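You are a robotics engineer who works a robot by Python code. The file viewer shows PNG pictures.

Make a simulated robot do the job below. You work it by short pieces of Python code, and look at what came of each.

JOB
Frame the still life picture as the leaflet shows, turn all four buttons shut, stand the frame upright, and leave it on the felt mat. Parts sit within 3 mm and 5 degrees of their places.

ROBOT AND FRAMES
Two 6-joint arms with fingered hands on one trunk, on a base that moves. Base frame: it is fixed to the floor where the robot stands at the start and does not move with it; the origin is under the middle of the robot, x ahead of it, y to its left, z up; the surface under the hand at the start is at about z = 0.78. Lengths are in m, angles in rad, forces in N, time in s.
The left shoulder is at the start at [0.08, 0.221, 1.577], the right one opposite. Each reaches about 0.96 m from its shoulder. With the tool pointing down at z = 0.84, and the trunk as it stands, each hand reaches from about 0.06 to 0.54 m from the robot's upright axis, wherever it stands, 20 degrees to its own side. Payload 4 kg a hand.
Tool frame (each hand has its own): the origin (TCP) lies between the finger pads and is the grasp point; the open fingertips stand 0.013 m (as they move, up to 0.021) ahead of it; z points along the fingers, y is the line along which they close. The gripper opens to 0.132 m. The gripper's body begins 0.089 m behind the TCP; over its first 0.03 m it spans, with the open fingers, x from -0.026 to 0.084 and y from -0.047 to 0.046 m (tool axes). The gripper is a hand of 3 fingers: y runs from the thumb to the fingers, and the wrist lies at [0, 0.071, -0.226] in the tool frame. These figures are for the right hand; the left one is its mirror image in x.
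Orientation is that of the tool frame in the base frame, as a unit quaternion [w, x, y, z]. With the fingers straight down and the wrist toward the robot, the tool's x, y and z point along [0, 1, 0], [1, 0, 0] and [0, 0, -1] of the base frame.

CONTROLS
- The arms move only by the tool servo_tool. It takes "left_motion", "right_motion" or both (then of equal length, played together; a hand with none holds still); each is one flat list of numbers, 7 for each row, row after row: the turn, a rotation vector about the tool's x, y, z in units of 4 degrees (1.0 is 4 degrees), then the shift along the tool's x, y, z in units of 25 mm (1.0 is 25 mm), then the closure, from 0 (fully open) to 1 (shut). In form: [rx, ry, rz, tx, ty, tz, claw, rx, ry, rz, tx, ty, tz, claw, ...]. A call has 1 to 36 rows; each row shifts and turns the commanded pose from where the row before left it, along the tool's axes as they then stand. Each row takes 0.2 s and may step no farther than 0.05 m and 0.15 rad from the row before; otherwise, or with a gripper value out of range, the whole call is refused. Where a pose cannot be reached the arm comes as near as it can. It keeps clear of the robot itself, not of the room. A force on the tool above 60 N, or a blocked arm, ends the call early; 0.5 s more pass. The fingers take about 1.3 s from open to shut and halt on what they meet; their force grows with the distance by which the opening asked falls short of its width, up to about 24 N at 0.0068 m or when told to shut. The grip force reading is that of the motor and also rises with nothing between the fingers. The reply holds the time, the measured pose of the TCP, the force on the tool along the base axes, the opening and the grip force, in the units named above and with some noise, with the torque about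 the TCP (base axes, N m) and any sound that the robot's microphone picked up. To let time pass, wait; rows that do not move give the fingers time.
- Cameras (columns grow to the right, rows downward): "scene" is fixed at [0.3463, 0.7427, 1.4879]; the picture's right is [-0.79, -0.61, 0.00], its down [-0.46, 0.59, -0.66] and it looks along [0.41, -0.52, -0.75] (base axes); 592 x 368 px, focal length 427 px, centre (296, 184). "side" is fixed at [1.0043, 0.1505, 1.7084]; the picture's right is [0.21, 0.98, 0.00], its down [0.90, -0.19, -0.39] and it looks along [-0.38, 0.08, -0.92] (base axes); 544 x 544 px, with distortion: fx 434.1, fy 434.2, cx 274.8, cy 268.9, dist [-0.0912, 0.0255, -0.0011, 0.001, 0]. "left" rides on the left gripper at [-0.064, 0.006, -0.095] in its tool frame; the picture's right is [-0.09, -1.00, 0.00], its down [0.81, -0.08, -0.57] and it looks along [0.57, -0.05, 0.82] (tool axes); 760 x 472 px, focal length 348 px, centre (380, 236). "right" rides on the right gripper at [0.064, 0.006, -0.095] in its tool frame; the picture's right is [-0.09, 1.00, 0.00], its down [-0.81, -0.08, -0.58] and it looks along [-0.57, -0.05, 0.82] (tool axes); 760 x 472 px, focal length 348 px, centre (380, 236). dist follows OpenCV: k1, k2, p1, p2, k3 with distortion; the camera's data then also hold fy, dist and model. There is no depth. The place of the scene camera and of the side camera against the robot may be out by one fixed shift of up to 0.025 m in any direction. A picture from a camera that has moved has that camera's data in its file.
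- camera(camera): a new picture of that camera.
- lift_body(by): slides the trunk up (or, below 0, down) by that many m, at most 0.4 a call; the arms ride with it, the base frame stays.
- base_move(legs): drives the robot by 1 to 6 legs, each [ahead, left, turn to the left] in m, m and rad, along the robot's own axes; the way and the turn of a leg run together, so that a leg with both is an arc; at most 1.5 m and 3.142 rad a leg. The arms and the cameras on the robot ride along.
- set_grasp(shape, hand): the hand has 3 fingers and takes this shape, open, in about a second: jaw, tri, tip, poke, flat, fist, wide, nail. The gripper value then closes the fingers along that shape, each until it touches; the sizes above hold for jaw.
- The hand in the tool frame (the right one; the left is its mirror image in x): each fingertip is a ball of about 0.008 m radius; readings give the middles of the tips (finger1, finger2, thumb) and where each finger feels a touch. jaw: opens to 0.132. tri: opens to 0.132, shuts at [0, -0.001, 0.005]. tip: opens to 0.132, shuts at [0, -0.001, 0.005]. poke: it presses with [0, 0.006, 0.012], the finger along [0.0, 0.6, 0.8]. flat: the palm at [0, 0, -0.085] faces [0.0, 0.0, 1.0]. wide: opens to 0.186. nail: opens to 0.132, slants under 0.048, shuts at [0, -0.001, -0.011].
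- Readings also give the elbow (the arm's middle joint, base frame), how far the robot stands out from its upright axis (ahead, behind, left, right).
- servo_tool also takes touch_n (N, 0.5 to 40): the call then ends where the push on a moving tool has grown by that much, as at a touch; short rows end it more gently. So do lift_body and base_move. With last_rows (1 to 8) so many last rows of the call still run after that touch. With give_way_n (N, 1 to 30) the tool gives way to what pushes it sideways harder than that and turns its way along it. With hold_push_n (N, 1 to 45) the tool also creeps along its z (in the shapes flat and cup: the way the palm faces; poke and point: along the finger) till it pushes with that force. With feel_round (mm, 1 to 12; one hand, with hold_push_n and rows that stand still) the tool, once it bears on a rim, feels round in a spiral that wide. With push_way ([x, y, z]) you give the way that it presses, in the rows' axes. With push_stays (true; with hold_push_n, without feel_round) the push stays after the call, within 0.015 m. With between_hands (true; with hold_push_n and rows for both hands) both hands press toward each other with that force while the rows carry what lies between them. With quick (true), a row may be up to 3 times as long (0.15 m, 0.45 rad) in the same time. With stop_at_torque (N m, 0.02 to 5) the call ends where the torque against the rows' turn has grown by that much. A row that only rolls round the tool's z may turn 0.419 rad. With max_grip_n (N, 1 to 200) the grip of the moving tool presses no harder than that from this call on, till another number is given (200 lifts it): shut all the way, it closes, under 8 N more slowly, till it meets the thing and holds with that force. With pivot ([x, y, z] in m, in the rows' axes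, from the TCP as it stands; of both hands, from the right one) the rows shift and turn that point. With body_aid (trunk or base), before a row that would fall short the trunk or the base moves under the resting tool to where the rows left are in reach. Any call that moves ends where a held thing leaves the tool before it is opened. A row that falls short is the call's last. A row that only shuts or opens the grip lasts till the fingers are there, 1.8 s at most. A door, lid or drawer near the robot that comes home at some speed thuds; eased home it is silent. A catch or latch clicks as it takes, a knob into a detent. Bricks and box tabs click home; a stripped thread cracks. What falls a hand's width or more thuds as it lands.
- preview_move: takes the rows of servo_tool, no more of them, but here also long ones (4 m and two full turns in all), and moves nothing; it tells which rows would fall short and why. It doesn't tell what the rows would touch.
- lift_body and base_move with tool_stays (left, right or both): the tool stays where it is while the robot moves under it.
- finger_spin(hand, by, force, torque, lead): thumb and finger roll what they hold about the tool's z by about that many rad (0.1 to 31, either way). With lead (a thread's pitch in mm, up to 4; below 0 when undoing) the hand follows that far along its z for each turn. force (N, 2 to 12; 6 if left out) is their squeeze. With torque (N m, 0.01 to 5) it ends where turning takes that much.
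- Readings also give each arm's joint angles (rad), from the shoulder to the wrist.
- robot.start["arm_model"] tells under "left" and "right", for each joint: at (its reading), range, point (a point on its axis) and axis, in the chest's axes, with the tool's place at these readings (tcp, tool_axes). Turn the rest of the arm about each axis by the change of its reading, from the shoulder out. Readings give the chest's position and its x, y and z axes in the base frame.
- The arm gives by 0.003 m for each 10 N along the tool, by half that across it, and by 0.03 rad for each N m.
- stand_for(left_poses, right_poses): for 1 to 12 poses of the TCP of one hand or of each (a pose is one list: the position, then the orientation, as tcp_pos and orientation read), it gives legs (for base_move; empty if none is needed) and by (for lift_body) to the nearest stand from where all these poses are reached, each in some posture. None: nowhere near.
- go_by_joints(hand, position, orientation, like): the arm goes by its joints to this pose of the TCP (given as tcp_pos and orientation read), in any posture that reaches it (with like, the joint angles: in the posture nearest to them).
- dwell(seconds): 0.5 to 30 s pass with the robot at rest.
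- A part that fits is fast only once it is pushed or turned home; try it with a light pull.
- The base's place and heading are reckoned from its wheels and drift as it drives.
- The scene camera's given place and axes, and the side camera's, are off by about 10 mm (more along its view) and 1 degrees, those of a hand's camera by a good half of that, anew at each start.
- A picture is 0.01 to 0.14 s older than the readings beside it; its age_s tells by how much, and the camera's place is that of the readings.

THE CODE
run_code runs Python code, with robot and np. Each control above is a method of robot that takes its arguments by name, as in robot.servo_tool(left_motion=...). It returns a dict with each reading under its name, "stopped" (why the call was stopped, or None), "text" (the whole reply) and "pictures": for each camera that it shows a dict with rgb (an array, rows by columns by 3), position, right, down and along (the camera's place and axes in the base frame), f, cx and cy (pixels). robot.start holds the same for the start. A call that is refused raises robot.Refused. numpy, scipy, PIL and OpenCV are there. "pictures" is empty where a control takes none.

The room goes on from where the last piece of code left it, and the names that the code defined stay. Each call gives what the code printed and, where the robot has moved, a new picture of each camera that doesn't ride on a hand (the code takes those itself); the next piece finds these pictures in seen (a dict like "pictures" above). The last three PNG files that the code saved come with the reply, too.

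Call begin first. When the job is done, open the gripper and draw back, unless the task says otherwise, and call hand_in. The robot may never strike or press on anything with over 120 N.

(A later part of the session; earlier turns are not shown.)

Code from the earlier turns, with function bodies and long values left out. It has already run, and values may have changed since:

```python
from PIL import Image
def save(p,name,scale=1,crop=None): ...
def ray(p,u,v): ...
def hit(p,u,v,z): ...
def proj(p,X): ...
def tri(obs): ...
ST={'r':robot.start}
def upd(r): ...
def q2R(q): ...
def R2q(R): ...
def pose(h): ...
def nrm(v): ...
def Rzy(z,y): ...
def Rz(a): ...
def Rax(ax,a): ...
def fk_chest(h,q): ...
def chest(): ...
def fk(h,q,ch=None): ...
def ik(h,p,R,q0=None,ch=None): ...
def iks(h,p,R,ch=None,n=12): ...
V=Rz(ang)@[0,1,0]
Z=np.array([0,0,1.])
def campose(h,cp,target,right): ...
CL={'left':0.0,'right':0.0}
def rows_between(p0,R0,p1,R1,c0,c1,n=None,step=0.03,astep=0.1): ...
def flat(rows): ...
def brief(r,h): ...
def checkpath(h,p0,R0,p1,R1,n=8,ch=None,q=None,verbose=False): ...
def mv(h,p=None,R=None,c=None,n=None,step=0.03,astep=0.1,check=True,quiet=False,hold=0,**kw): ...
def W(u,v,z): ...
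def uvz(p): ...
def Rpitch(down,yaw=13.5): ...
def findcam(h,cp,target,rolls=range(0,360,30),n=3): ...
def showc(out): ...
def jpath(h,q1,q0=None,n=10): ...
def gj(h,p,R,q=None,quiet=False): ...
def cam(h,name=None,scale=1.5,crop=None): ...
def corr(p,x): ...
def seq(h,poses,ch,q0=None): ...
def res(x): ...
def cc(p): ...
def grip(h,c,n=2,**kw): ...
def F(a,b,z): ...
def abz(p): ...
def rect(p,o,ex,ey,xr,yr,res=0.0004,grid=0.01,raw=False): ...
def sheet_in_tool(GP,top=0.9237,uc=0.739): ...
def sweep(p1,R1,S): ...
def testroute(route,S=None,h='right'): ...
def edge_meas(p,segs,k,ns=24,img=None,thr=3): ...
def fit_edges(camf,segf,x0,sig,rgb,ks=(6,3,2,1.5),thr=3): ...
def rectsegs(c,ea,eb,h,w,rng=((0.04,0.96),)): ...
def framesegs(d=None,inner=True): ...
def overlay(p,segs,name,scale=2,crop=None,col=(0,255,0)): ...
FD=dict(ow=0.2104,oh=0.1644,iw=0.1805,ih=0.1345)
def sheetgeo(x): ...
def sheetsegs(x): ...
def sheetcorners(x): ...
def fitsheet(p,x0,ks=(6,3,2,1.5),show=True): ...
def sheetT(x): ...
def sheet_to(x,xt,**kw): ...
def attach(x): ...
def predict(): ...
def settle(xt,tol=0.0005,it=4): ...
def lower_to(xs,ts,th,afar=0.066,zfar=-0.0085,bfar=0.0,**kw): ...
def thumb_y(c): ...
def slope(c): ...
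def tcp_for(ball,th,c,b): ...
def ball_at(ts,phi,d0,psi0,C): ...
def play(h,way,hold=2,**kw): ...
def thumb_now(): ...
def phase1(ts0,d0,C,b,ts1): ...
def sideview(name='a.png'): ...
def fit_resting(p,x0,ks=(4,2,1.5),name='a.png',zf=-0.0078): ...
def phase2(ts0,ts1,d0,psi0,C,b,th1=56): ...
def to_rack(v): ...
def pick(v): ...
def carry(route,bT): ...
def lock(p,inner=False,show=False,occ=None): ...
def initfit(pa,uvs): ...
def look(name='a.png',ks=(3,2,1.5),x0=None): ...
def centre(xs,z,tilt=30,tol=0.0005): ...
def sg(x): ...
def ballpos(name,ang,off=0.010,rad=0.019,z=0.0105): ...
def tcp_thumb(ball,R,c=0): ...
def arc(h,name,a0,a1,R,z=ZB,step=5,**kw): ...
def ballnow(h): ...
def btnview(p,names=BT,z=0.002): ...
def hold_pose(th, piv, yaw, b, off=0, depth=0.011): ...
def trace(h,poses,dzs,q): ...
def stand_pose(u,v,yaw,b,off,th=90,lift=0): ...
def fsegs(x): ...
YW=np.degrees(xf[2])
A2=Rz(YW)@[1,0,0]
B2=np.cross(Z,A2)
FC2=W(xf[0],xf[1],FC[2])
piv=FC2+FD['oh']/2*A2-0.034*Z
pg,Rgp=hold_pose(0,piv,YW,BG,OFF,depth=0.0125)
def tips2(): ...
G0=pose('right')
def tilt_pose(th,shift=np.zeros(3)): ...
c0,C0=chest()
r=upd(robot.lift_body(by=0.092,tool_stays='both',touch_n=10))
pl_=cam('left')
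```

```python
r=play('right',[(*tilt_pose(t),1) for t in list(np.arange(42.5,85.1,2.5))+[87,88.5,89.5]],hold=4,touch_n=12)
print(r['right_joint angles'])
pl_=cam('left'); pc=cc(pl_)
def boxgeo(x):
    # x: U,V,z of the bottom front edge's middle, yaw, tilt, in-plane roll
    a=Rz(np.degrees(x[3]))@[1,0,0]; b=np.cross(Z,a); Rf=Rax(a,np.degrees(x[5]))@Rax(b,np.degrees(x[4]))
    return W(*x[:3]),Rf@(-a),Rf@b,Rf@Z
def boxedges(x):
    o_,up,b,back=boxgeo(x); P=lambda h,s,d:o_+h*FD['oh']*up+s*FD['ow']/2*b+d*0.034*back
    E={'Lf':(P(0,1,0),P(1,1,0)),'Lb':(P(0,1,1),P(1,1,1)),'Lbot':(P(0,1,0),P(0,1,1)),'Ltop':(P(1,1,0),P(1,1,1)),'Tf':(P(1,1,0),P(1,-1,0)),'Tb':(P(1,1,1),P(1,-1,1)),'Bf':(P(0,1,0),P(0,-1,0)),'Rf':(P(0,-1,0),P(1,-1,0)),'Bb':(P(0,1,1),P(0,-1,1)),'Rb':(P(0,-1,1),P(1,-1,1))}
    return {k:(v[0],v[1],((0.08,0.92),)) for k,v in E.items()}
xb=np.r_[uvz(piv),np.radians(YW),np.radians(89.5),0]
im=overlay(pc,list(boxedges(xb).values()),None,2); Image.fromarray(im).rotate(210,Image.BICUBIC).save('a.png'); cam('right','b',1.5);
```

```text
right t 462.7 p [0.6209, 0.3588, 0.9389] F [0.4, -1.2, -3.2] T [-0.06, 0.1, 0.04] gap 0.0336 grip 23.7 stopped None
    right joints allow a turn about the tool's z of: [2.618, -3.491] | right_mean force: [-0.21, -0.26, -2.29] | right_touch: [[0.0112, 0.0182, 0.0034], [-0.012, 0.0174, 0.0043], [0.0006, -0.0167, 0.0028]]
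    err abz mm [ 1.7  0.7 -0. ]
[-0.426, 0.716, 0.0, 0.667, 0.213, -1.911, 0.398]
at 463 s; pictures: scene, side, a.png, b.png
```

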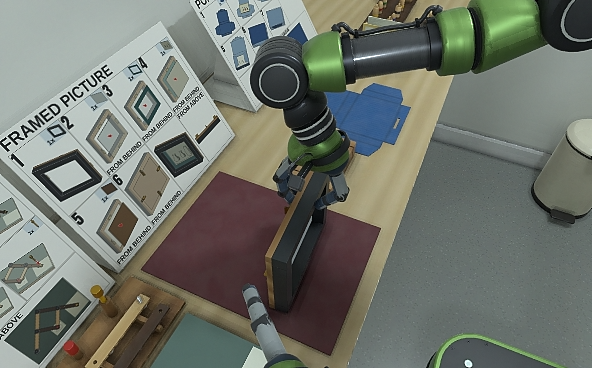

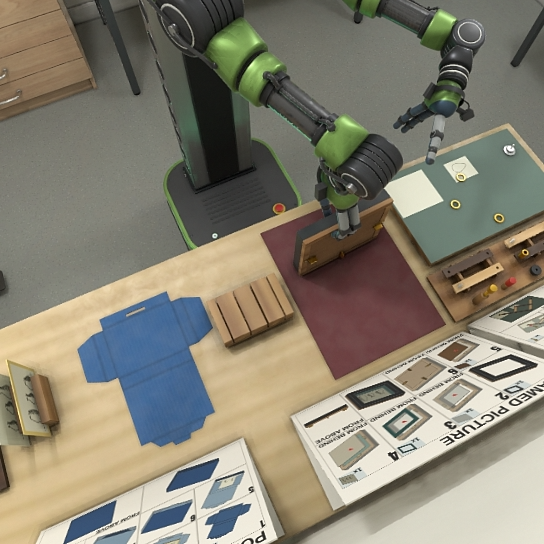

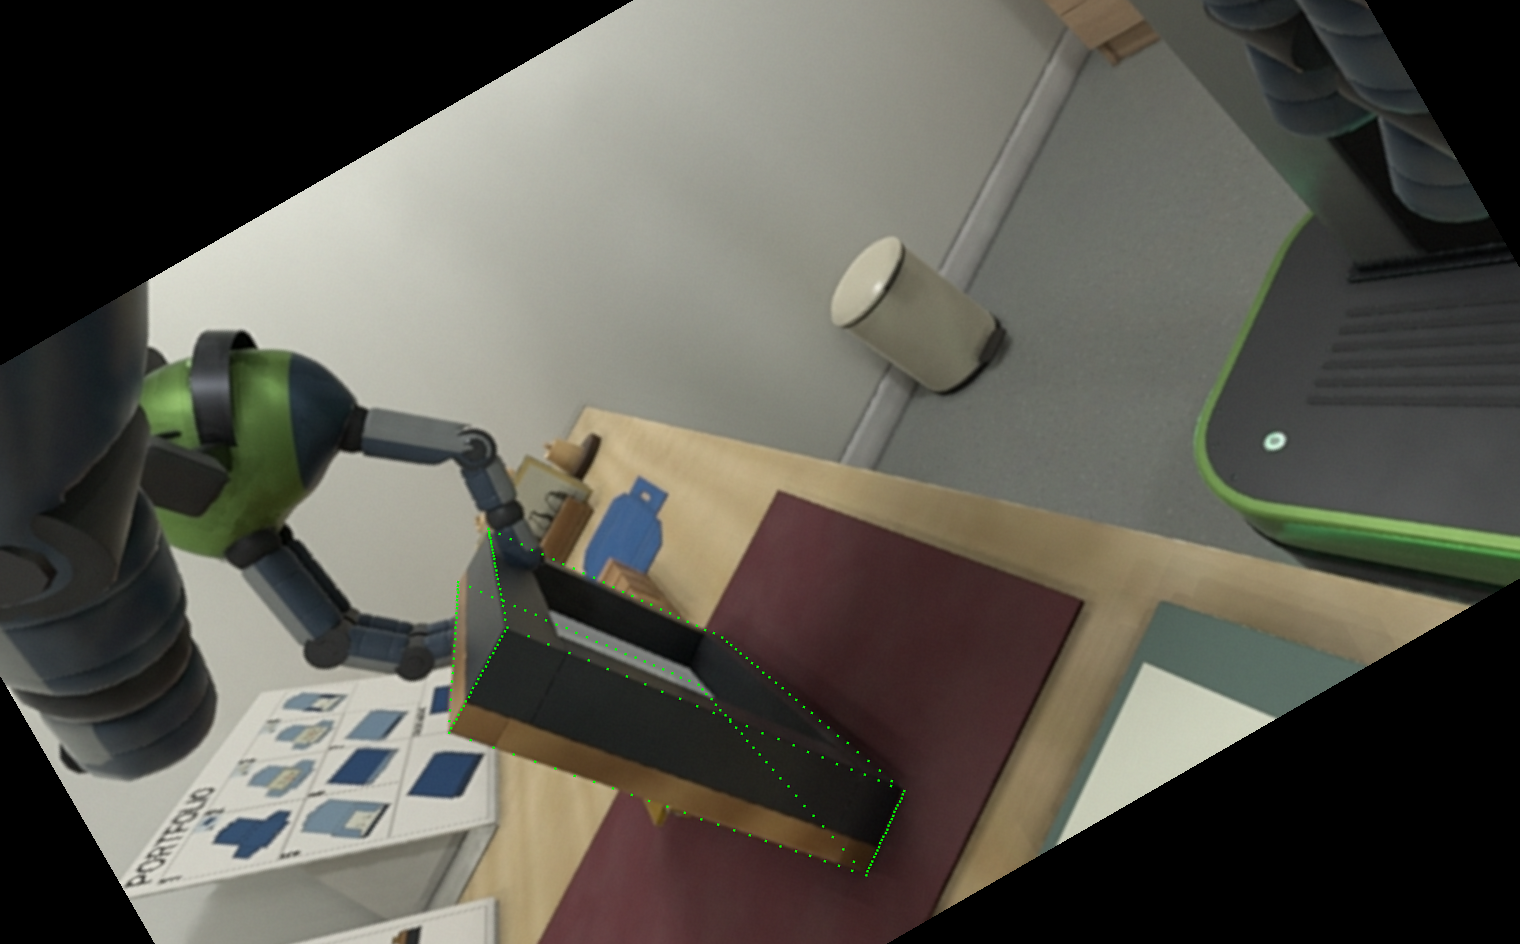

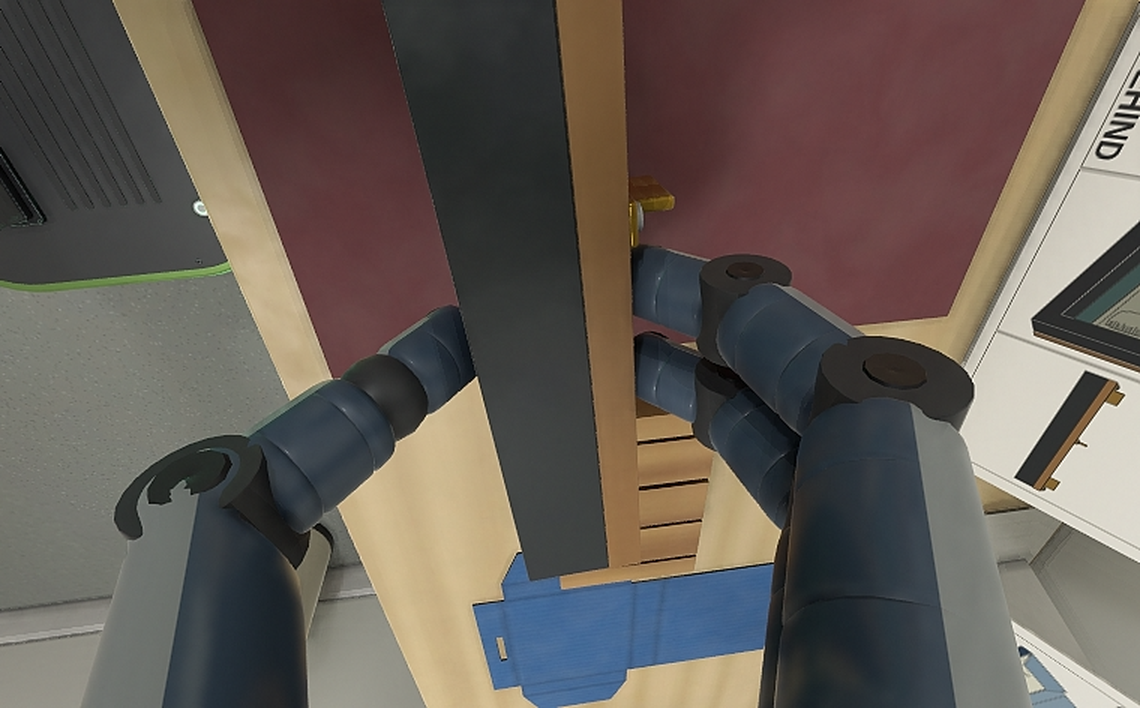

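```python
for i in range(4):
    r=upd(robot.dwell(seconds=1.0)); fz=r['right_contact_force'][2]; print(r['right_contact_force'],r['right_ft_torque'],r['right_tcp_pos'])
    if fz>-0.5: break
    p,R=pose('right'); mv('right',p-0.0008*Z,R,n=2,check=False,quiet=True)
pl_=cam('left'); pc=cc(pl_)
x,q=fit_edges(lambda x:pc,lambda x:[boxedges(x)[k] for k in ('Lb','Lbot','Ltop','Bf','Tf','Tb')],xb,np.r_[0.004,0.002,0.002,0.02,0.04,0.01],pl_['rgb'],ks=(3,2,1.5),thr=2)
print(x[:3].round(4),np.degrees(x[3:]).round(2),q)
```

```text
[-0.3, -0.9, -3.7] [-0.03, 0.07, 0.04] [0.6209, 0.3589, 0.939]
[0.7, -1.2, -0.4] [-0.05, 0.08, 0.06] [0.621, 0.359, 0.9388]
[0.669  0.2271 0.7827] [1.697e+01 8.984e+01 6.000e-02] [(20, -0.02, 0.11), (18, 0.06, 0.23), (20, 0.04, 0.08), (19, 0.01, 0.44), (20, 0.19, 0.19), (20, -0.15, 0.2)]
at 466 s; pictures: scene, side
```

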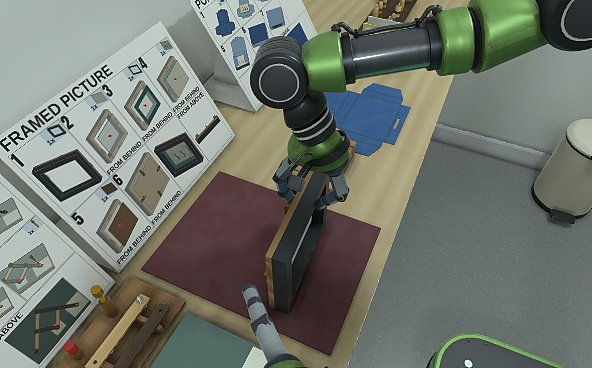

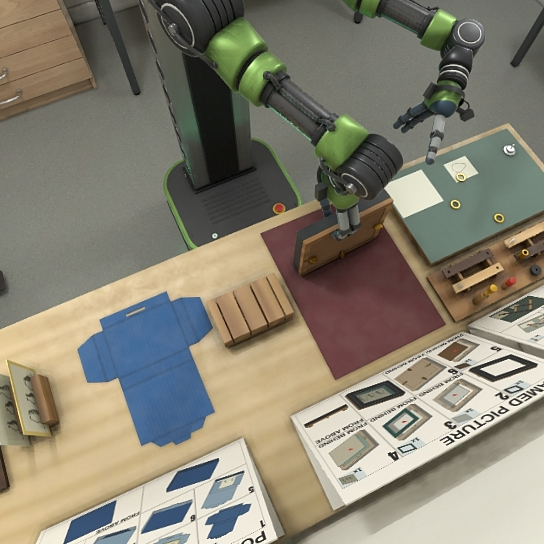

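```python
r=upd(robot.servo_tool(right_motion=flat([[0,0,0,0,0,0,c] for c in (0.82,0.78,0.75,0.72,0.69,0.65,0.6,0.53,0.45,0.36,0.36,0.36)]))); CL['right']=0.36; brief(r,'right')
p,R=pose('right')
rt=[(p+0.045*Z,Rax(B2,-7)@R),(p+0.10*Z-0.02*A2,Rpitch(60,YW))]
testroute(rt)
r=mv('right',*rt[0],step=0.008,astep=0.03,touch_n=3)
assert not r['stopped']
r=mv('right',*rt[1],step=0.02)
```

```text
right t 470.2 p [0.6207, 0.3572, 0.9382] F [-0.1, 0.5, -0.3] T [0.0, 0.01, 0.01] gap 0.0842 grip 0.0 stopped None
    right joints allow a turn about the tool's z of: [2.618, -3.491] | right_mean force: [0.14, -0.17, 0.15]
0.0046 0.06 [-0.44  0.59  0.    1.02  0.18 -2.01  0.44] low over rack 
0.0104 0.07 [-0.5   0.34  0.    1.54  0.08 -2.01  0.49] low over rack 
Traceback (most recent call last):
  File "code104", line 6, in <module>
    r=mv('right',*rt[0],step=0.008,astep=0.03,touch_n=3)
  File "code6", line 15, in mv
    if w>0.004: raise Exception(f'path not feasible {w:.3f} {mx:.2f} {q.round(2)}')
                ^^^^^^^^^^^^^^^^^^^^^^^^^^^^^^^^^^^^^^^^^^^^^^^^^^^^^^^^^^^^^^^^^^^
Exception: path not feasible 0.005 0.07 [-0.44  0.59  0.    1.02  0.18 -2.01  0.44]
at 470 s; pictures: scene, side
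```

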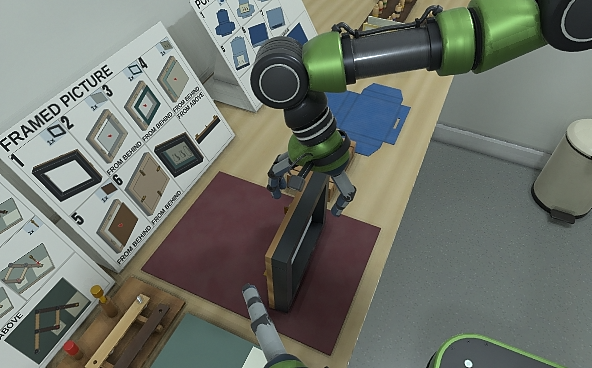

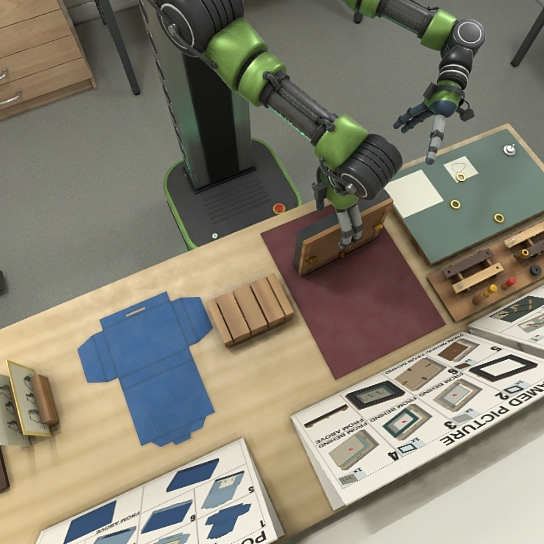

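```python
print(ST['r']['trunk travel left (down, up)'])
r=upd(robot.lift_body(by=0.045,touch_n=3)); brief(r,'right')
p,R=pose('right')
rt=[(p+0.05*Z,Rpitch(55,YW)),(W(0.66,0.0,1.08),Rpitch(35,YW))]
testroute(rt)
```

```text
[-0.787, 0.053]
right t 473.7 p [0.6199, 0.357, 0.9847] F [-0.4, -0.5, -0.7] T [0.0, -0.01, -0.04] gap 0.0842 grip 0.1 stopped None
0.0 0.11 [-0.5   0.34  0.    1.41  0.04 -1.83  0.47] low over rack 
0.0 0.08 [-0.11 -0.09  0.    1.96 -0.02 -1.61  0.06] low over rack
at 474 s; pictures: scene, side
```

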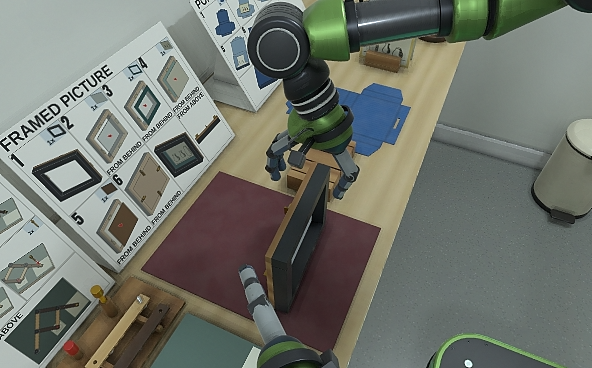

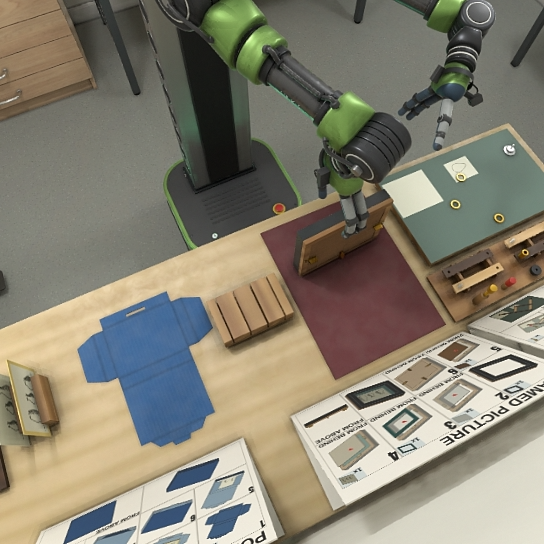

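```python
for p1,R1 in rt: r=mv('right',p1,R1,step=0.02,quiet=True)
brief(r,'right')
tg=W(0.675,0.227,0.865)
o=findcam('right',W(0.43,0.19,0.95),tg,rolls=(210,240,270,300),n=2); showc(o)
```

```text
right t 478.6 p [0.6426, 0.1505, 1.0784] F [0.1, 0.1, 0.0] T [-0.01, 0.0, 0.0] gap 0.0845 grip 0.0 stopped None
    right joints allow a turn about the tool's z of: [2.793, -2.967]
210 [0.536 0.208 0.911] z [ 0.56  0.38 -0.74] y [-0.05  0.9   0.43] [-0.79 -0.1   0.    1.5  -0.58 -1.32 -0.35] 0.69 0.69
240 [0.536 0.209 0.912] z [ 0.6   0.59 -0.54] y [0.13 0.59 0.8 ] [-0.61 -0.2   0.    1.54 -0.19 -0.99 -0.31] 0.96 0.62
270 [0.537 0.209 0.913] z [ 0.68  0.68 -0.27] y [0.26 0.12 0.96] [-0.45 -0.23  0.    1.42  0.41 -0.66 -0.52] 0.92 0.95
270 [0.537 0.209 0.913] z [ 0.68  0.68 -0.27] y [0.26 0.12 0.96] [-0.45 -0.23  0.    1.42 -2.74  0.66  2.62] 0.13 2.73
300 [0.537 0.208 0.915] z [0.78 0.62 0.01] y [ 0.3  -0.39  0.87] [-0.41 -0.18  0.    1.14  1.43 -0.53 -1.17] 0.97 1.44
300 [0.537 0.208 0.915] z [0.78 0.62 0.01] y [ 0.3  -0.39  0.87] [-0.41 -0.18  0.    1.14 -1.71  0.53  1.97] 0.97 2.15
at 479 s; pictures: scene, side
```

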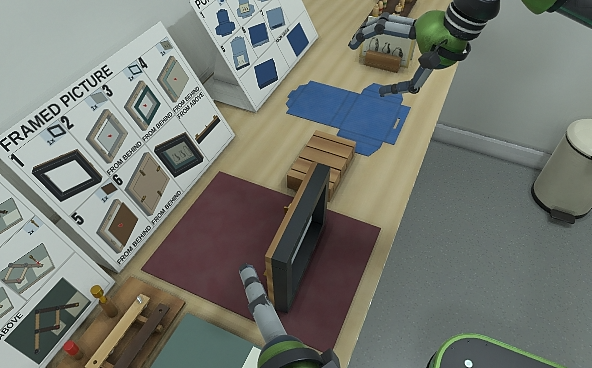

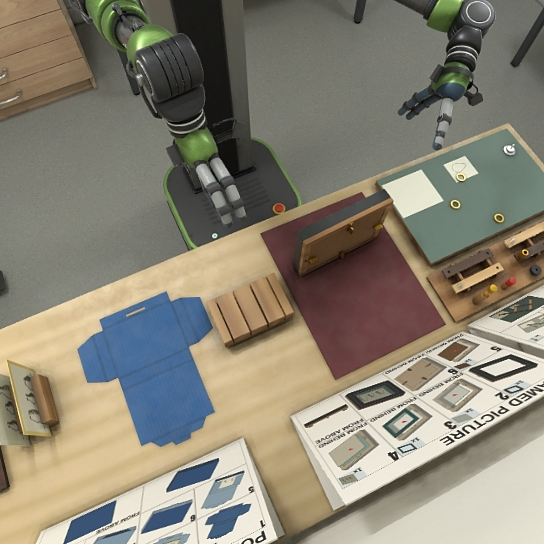

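```python
_,pF,RF,qF,_,_=[x for x in o if x[0]==270][0]
rt=[(W(0.53,0.02,1.02),Rpitch(20,35)),(pF,RF)]
testroute(rt)
for p1,R1 in rt: r=mv('right',p1,R1,c=0,step=0.02,quiet=True,hold=2)
brief(r,'right')
pr=cam('right'); Image.fromarray(pr['rgb']).rotate(90,expand=True).crop((0,130,472,630)).resize((1180,1250),Image.LANCZOS).save('a.png')
save(robot.camera(camera='side')['pictures']['side'],'b.png',6,(270,170,430,300))
```

```text
0.0 0.08 [-0.   -0.53  0.    2.    0.21 -0.99 -0.44] low over rack 
0.0 0.08 [-0.45 -0.23  0.    1.42  0.41 -0.66 -0.52] low over rack 
right t 483.6 p [0.4699, 0.3292, 0.9138] F [-1.1, -0.9, -0.1] T [-0.01, -0.03, 0.0] gap 0.1318 grip 0.0 stopped None
    right joints allow a turn about the tool's z of: [2.967, -2.618] | right_mean force: [-0.1, 0.11, -0.66]
at 484 s; pictures: scene, side, a.png, b.png
```

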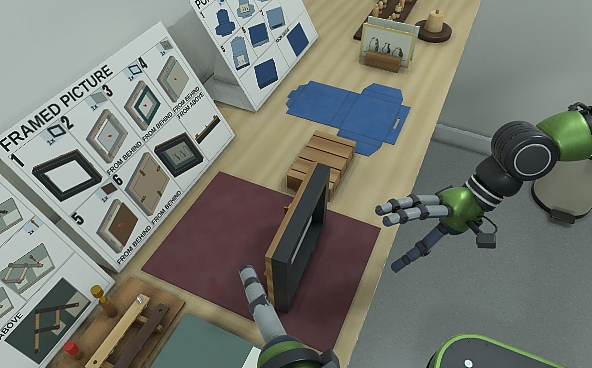

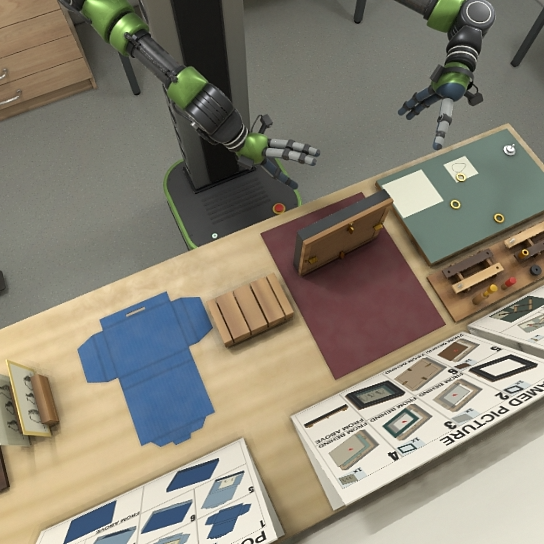

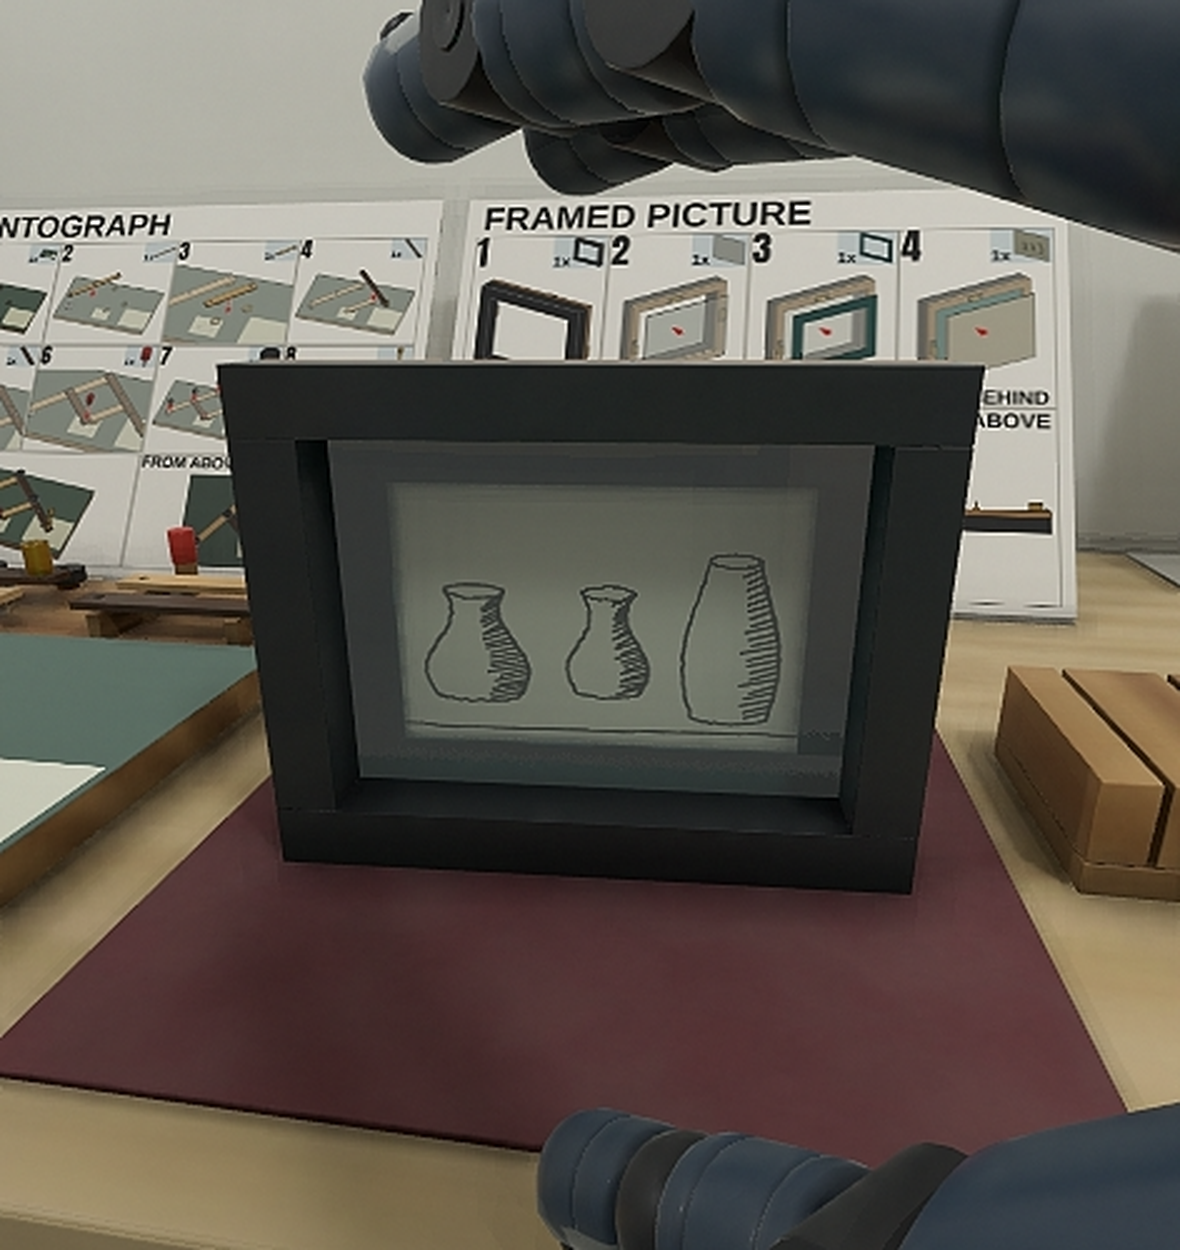

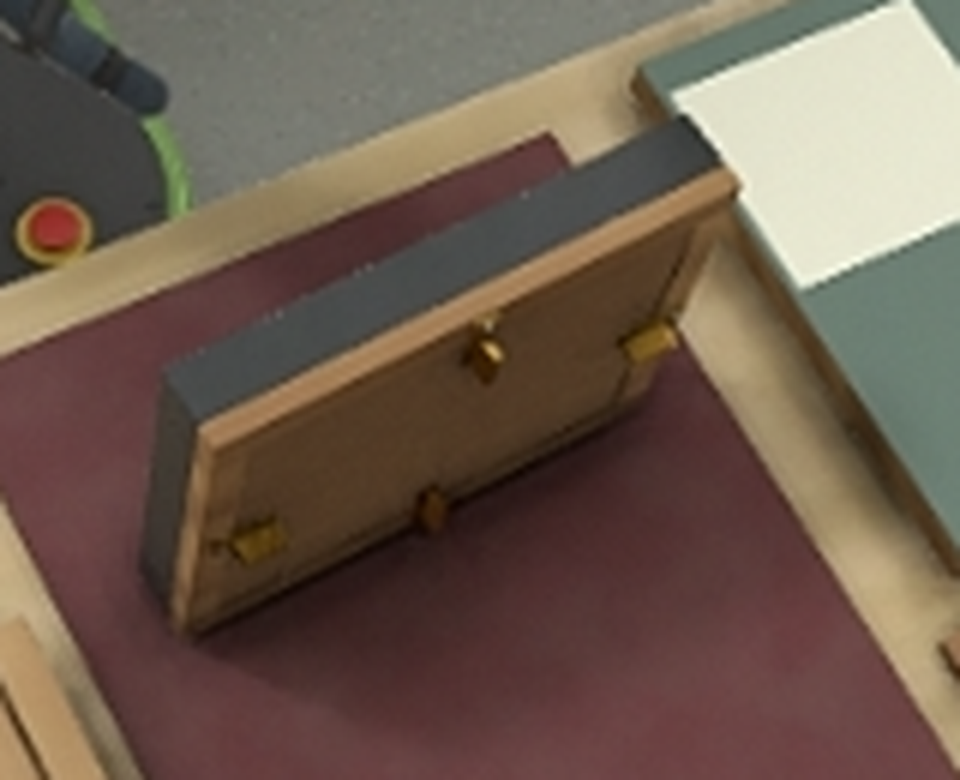

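```python
try:
    r=mv('right',W(0.53,0.02,1.02),Rpitch(20,35),step=0.02)
except Exception as e:
    print('right',e)
try:
    r=mv('left',pose('left')[0]+0.08*V+0.04*Z)
except Exception as e:
    print('left',e)
r=robot.dwell(seconds=2)
print(r['text'][:1500])
```

```text
right t 486.3 p [0.5135, 0.1418, 1.0214] F [0.2, -0.6, 0.2] T [0.02, 0.02, 0.02] gap 0.1318 grip 0.1 stopped None
    right joints allow a turn about the tool's z of: [1.222, -2.443]
    err mm [ 2.8 -1.4  1.4] deg [ 0.05 -0.1   0.29]
left t 487.5 p [0.4521, 0.6466, 1.0255] F [-0.8, 0.0, 0.0] T [-0.01, -0.02, -0.02] gap 0.1845 grip 0.0 stopped None
    left joints allow a turn about the tool's z of: [0.698, -0.873]
    err mm [-0.7 -3.1 -0.2] deg [-0.04  0.04  0.15]
clock: 489.5
left_tcp_pos: [0.4522, 0.6467, 1.0254]
left_orientation: [-0.01, -0.562, 0.753, -0.342]
left_contact_force: [0.8, -0.6, 0.0]
left_mean force: [-0.05, 0.13, 0.07]
left_ft_torque: [0.01, 0.0, 0.05]
left_finger_gap: 0.1845
left_grasp_force: 0.1
left_shape: wide
left_fingertips: [[-0.0118, 0.1005, -0.0117], [0.0114, 0.1007, -0.0112], [-0.0005, -0.1031, -0.0155]]
left_joint angles: [0.745, 0.119, 0.0, 1.424, 1.306, -1.52, 1.981]
left_elbow: [0.1208, 0.4868, 1.2088]
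right_tcp_pos: [0.5129, 0.1434, 1.0198]
right_orientation: [0.265, 0.377, 0.727, 0.51]
right_contact_force: [-0.3, 0.6, 0.5]
right_mean force: [0.15, 0.1, 0.09]
right_ft_torque: [-0.01, 0.0, 0.02]
right_finger_gap: 0.1318
right_grasp_force: 0.0
right_shape: jaw
right_fingertips: [[0.0124, 0.0738, 0.006], [-0.0117, 0.0748, 0.0042], [-0.0001, -0.0747, 0.0042]]
right_joint angles: [0.005, -0.538, 0.0, 2.007, 0.22, -0.984, -0.449]
right_elbow: [0.0321, -0.0483, 1.2373]
trunk travel left (down, up): [-0.832, 0.008]
robot x, y, heading: [0.0549, 0.1889, 0.252]
stands out: [0.594, 0.29, 0.569, 0.292]
chest position: [0.0556, 0.1872, 1.5778]
chest axes: [[0.9695, 0.245, -0.001], [-0.245, 0.9695, -0.0006], [0.0009, 0.0008, 1.0]]
at 490 s; pictures: scene, side
```

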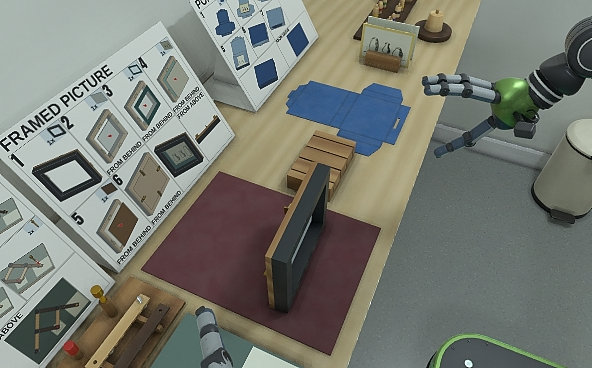

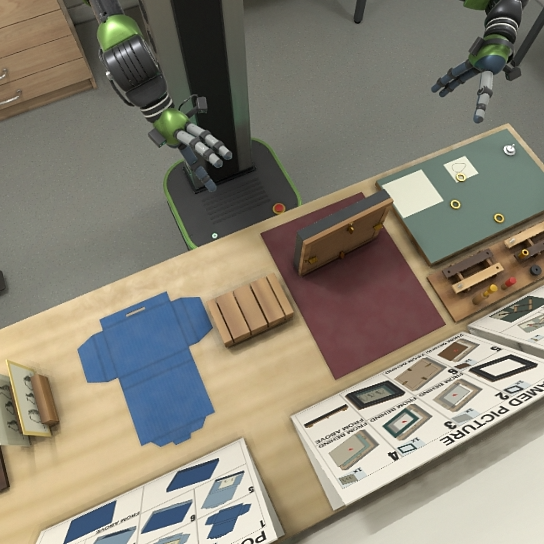

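Request:
hand_in()

```text
Handed in.
```

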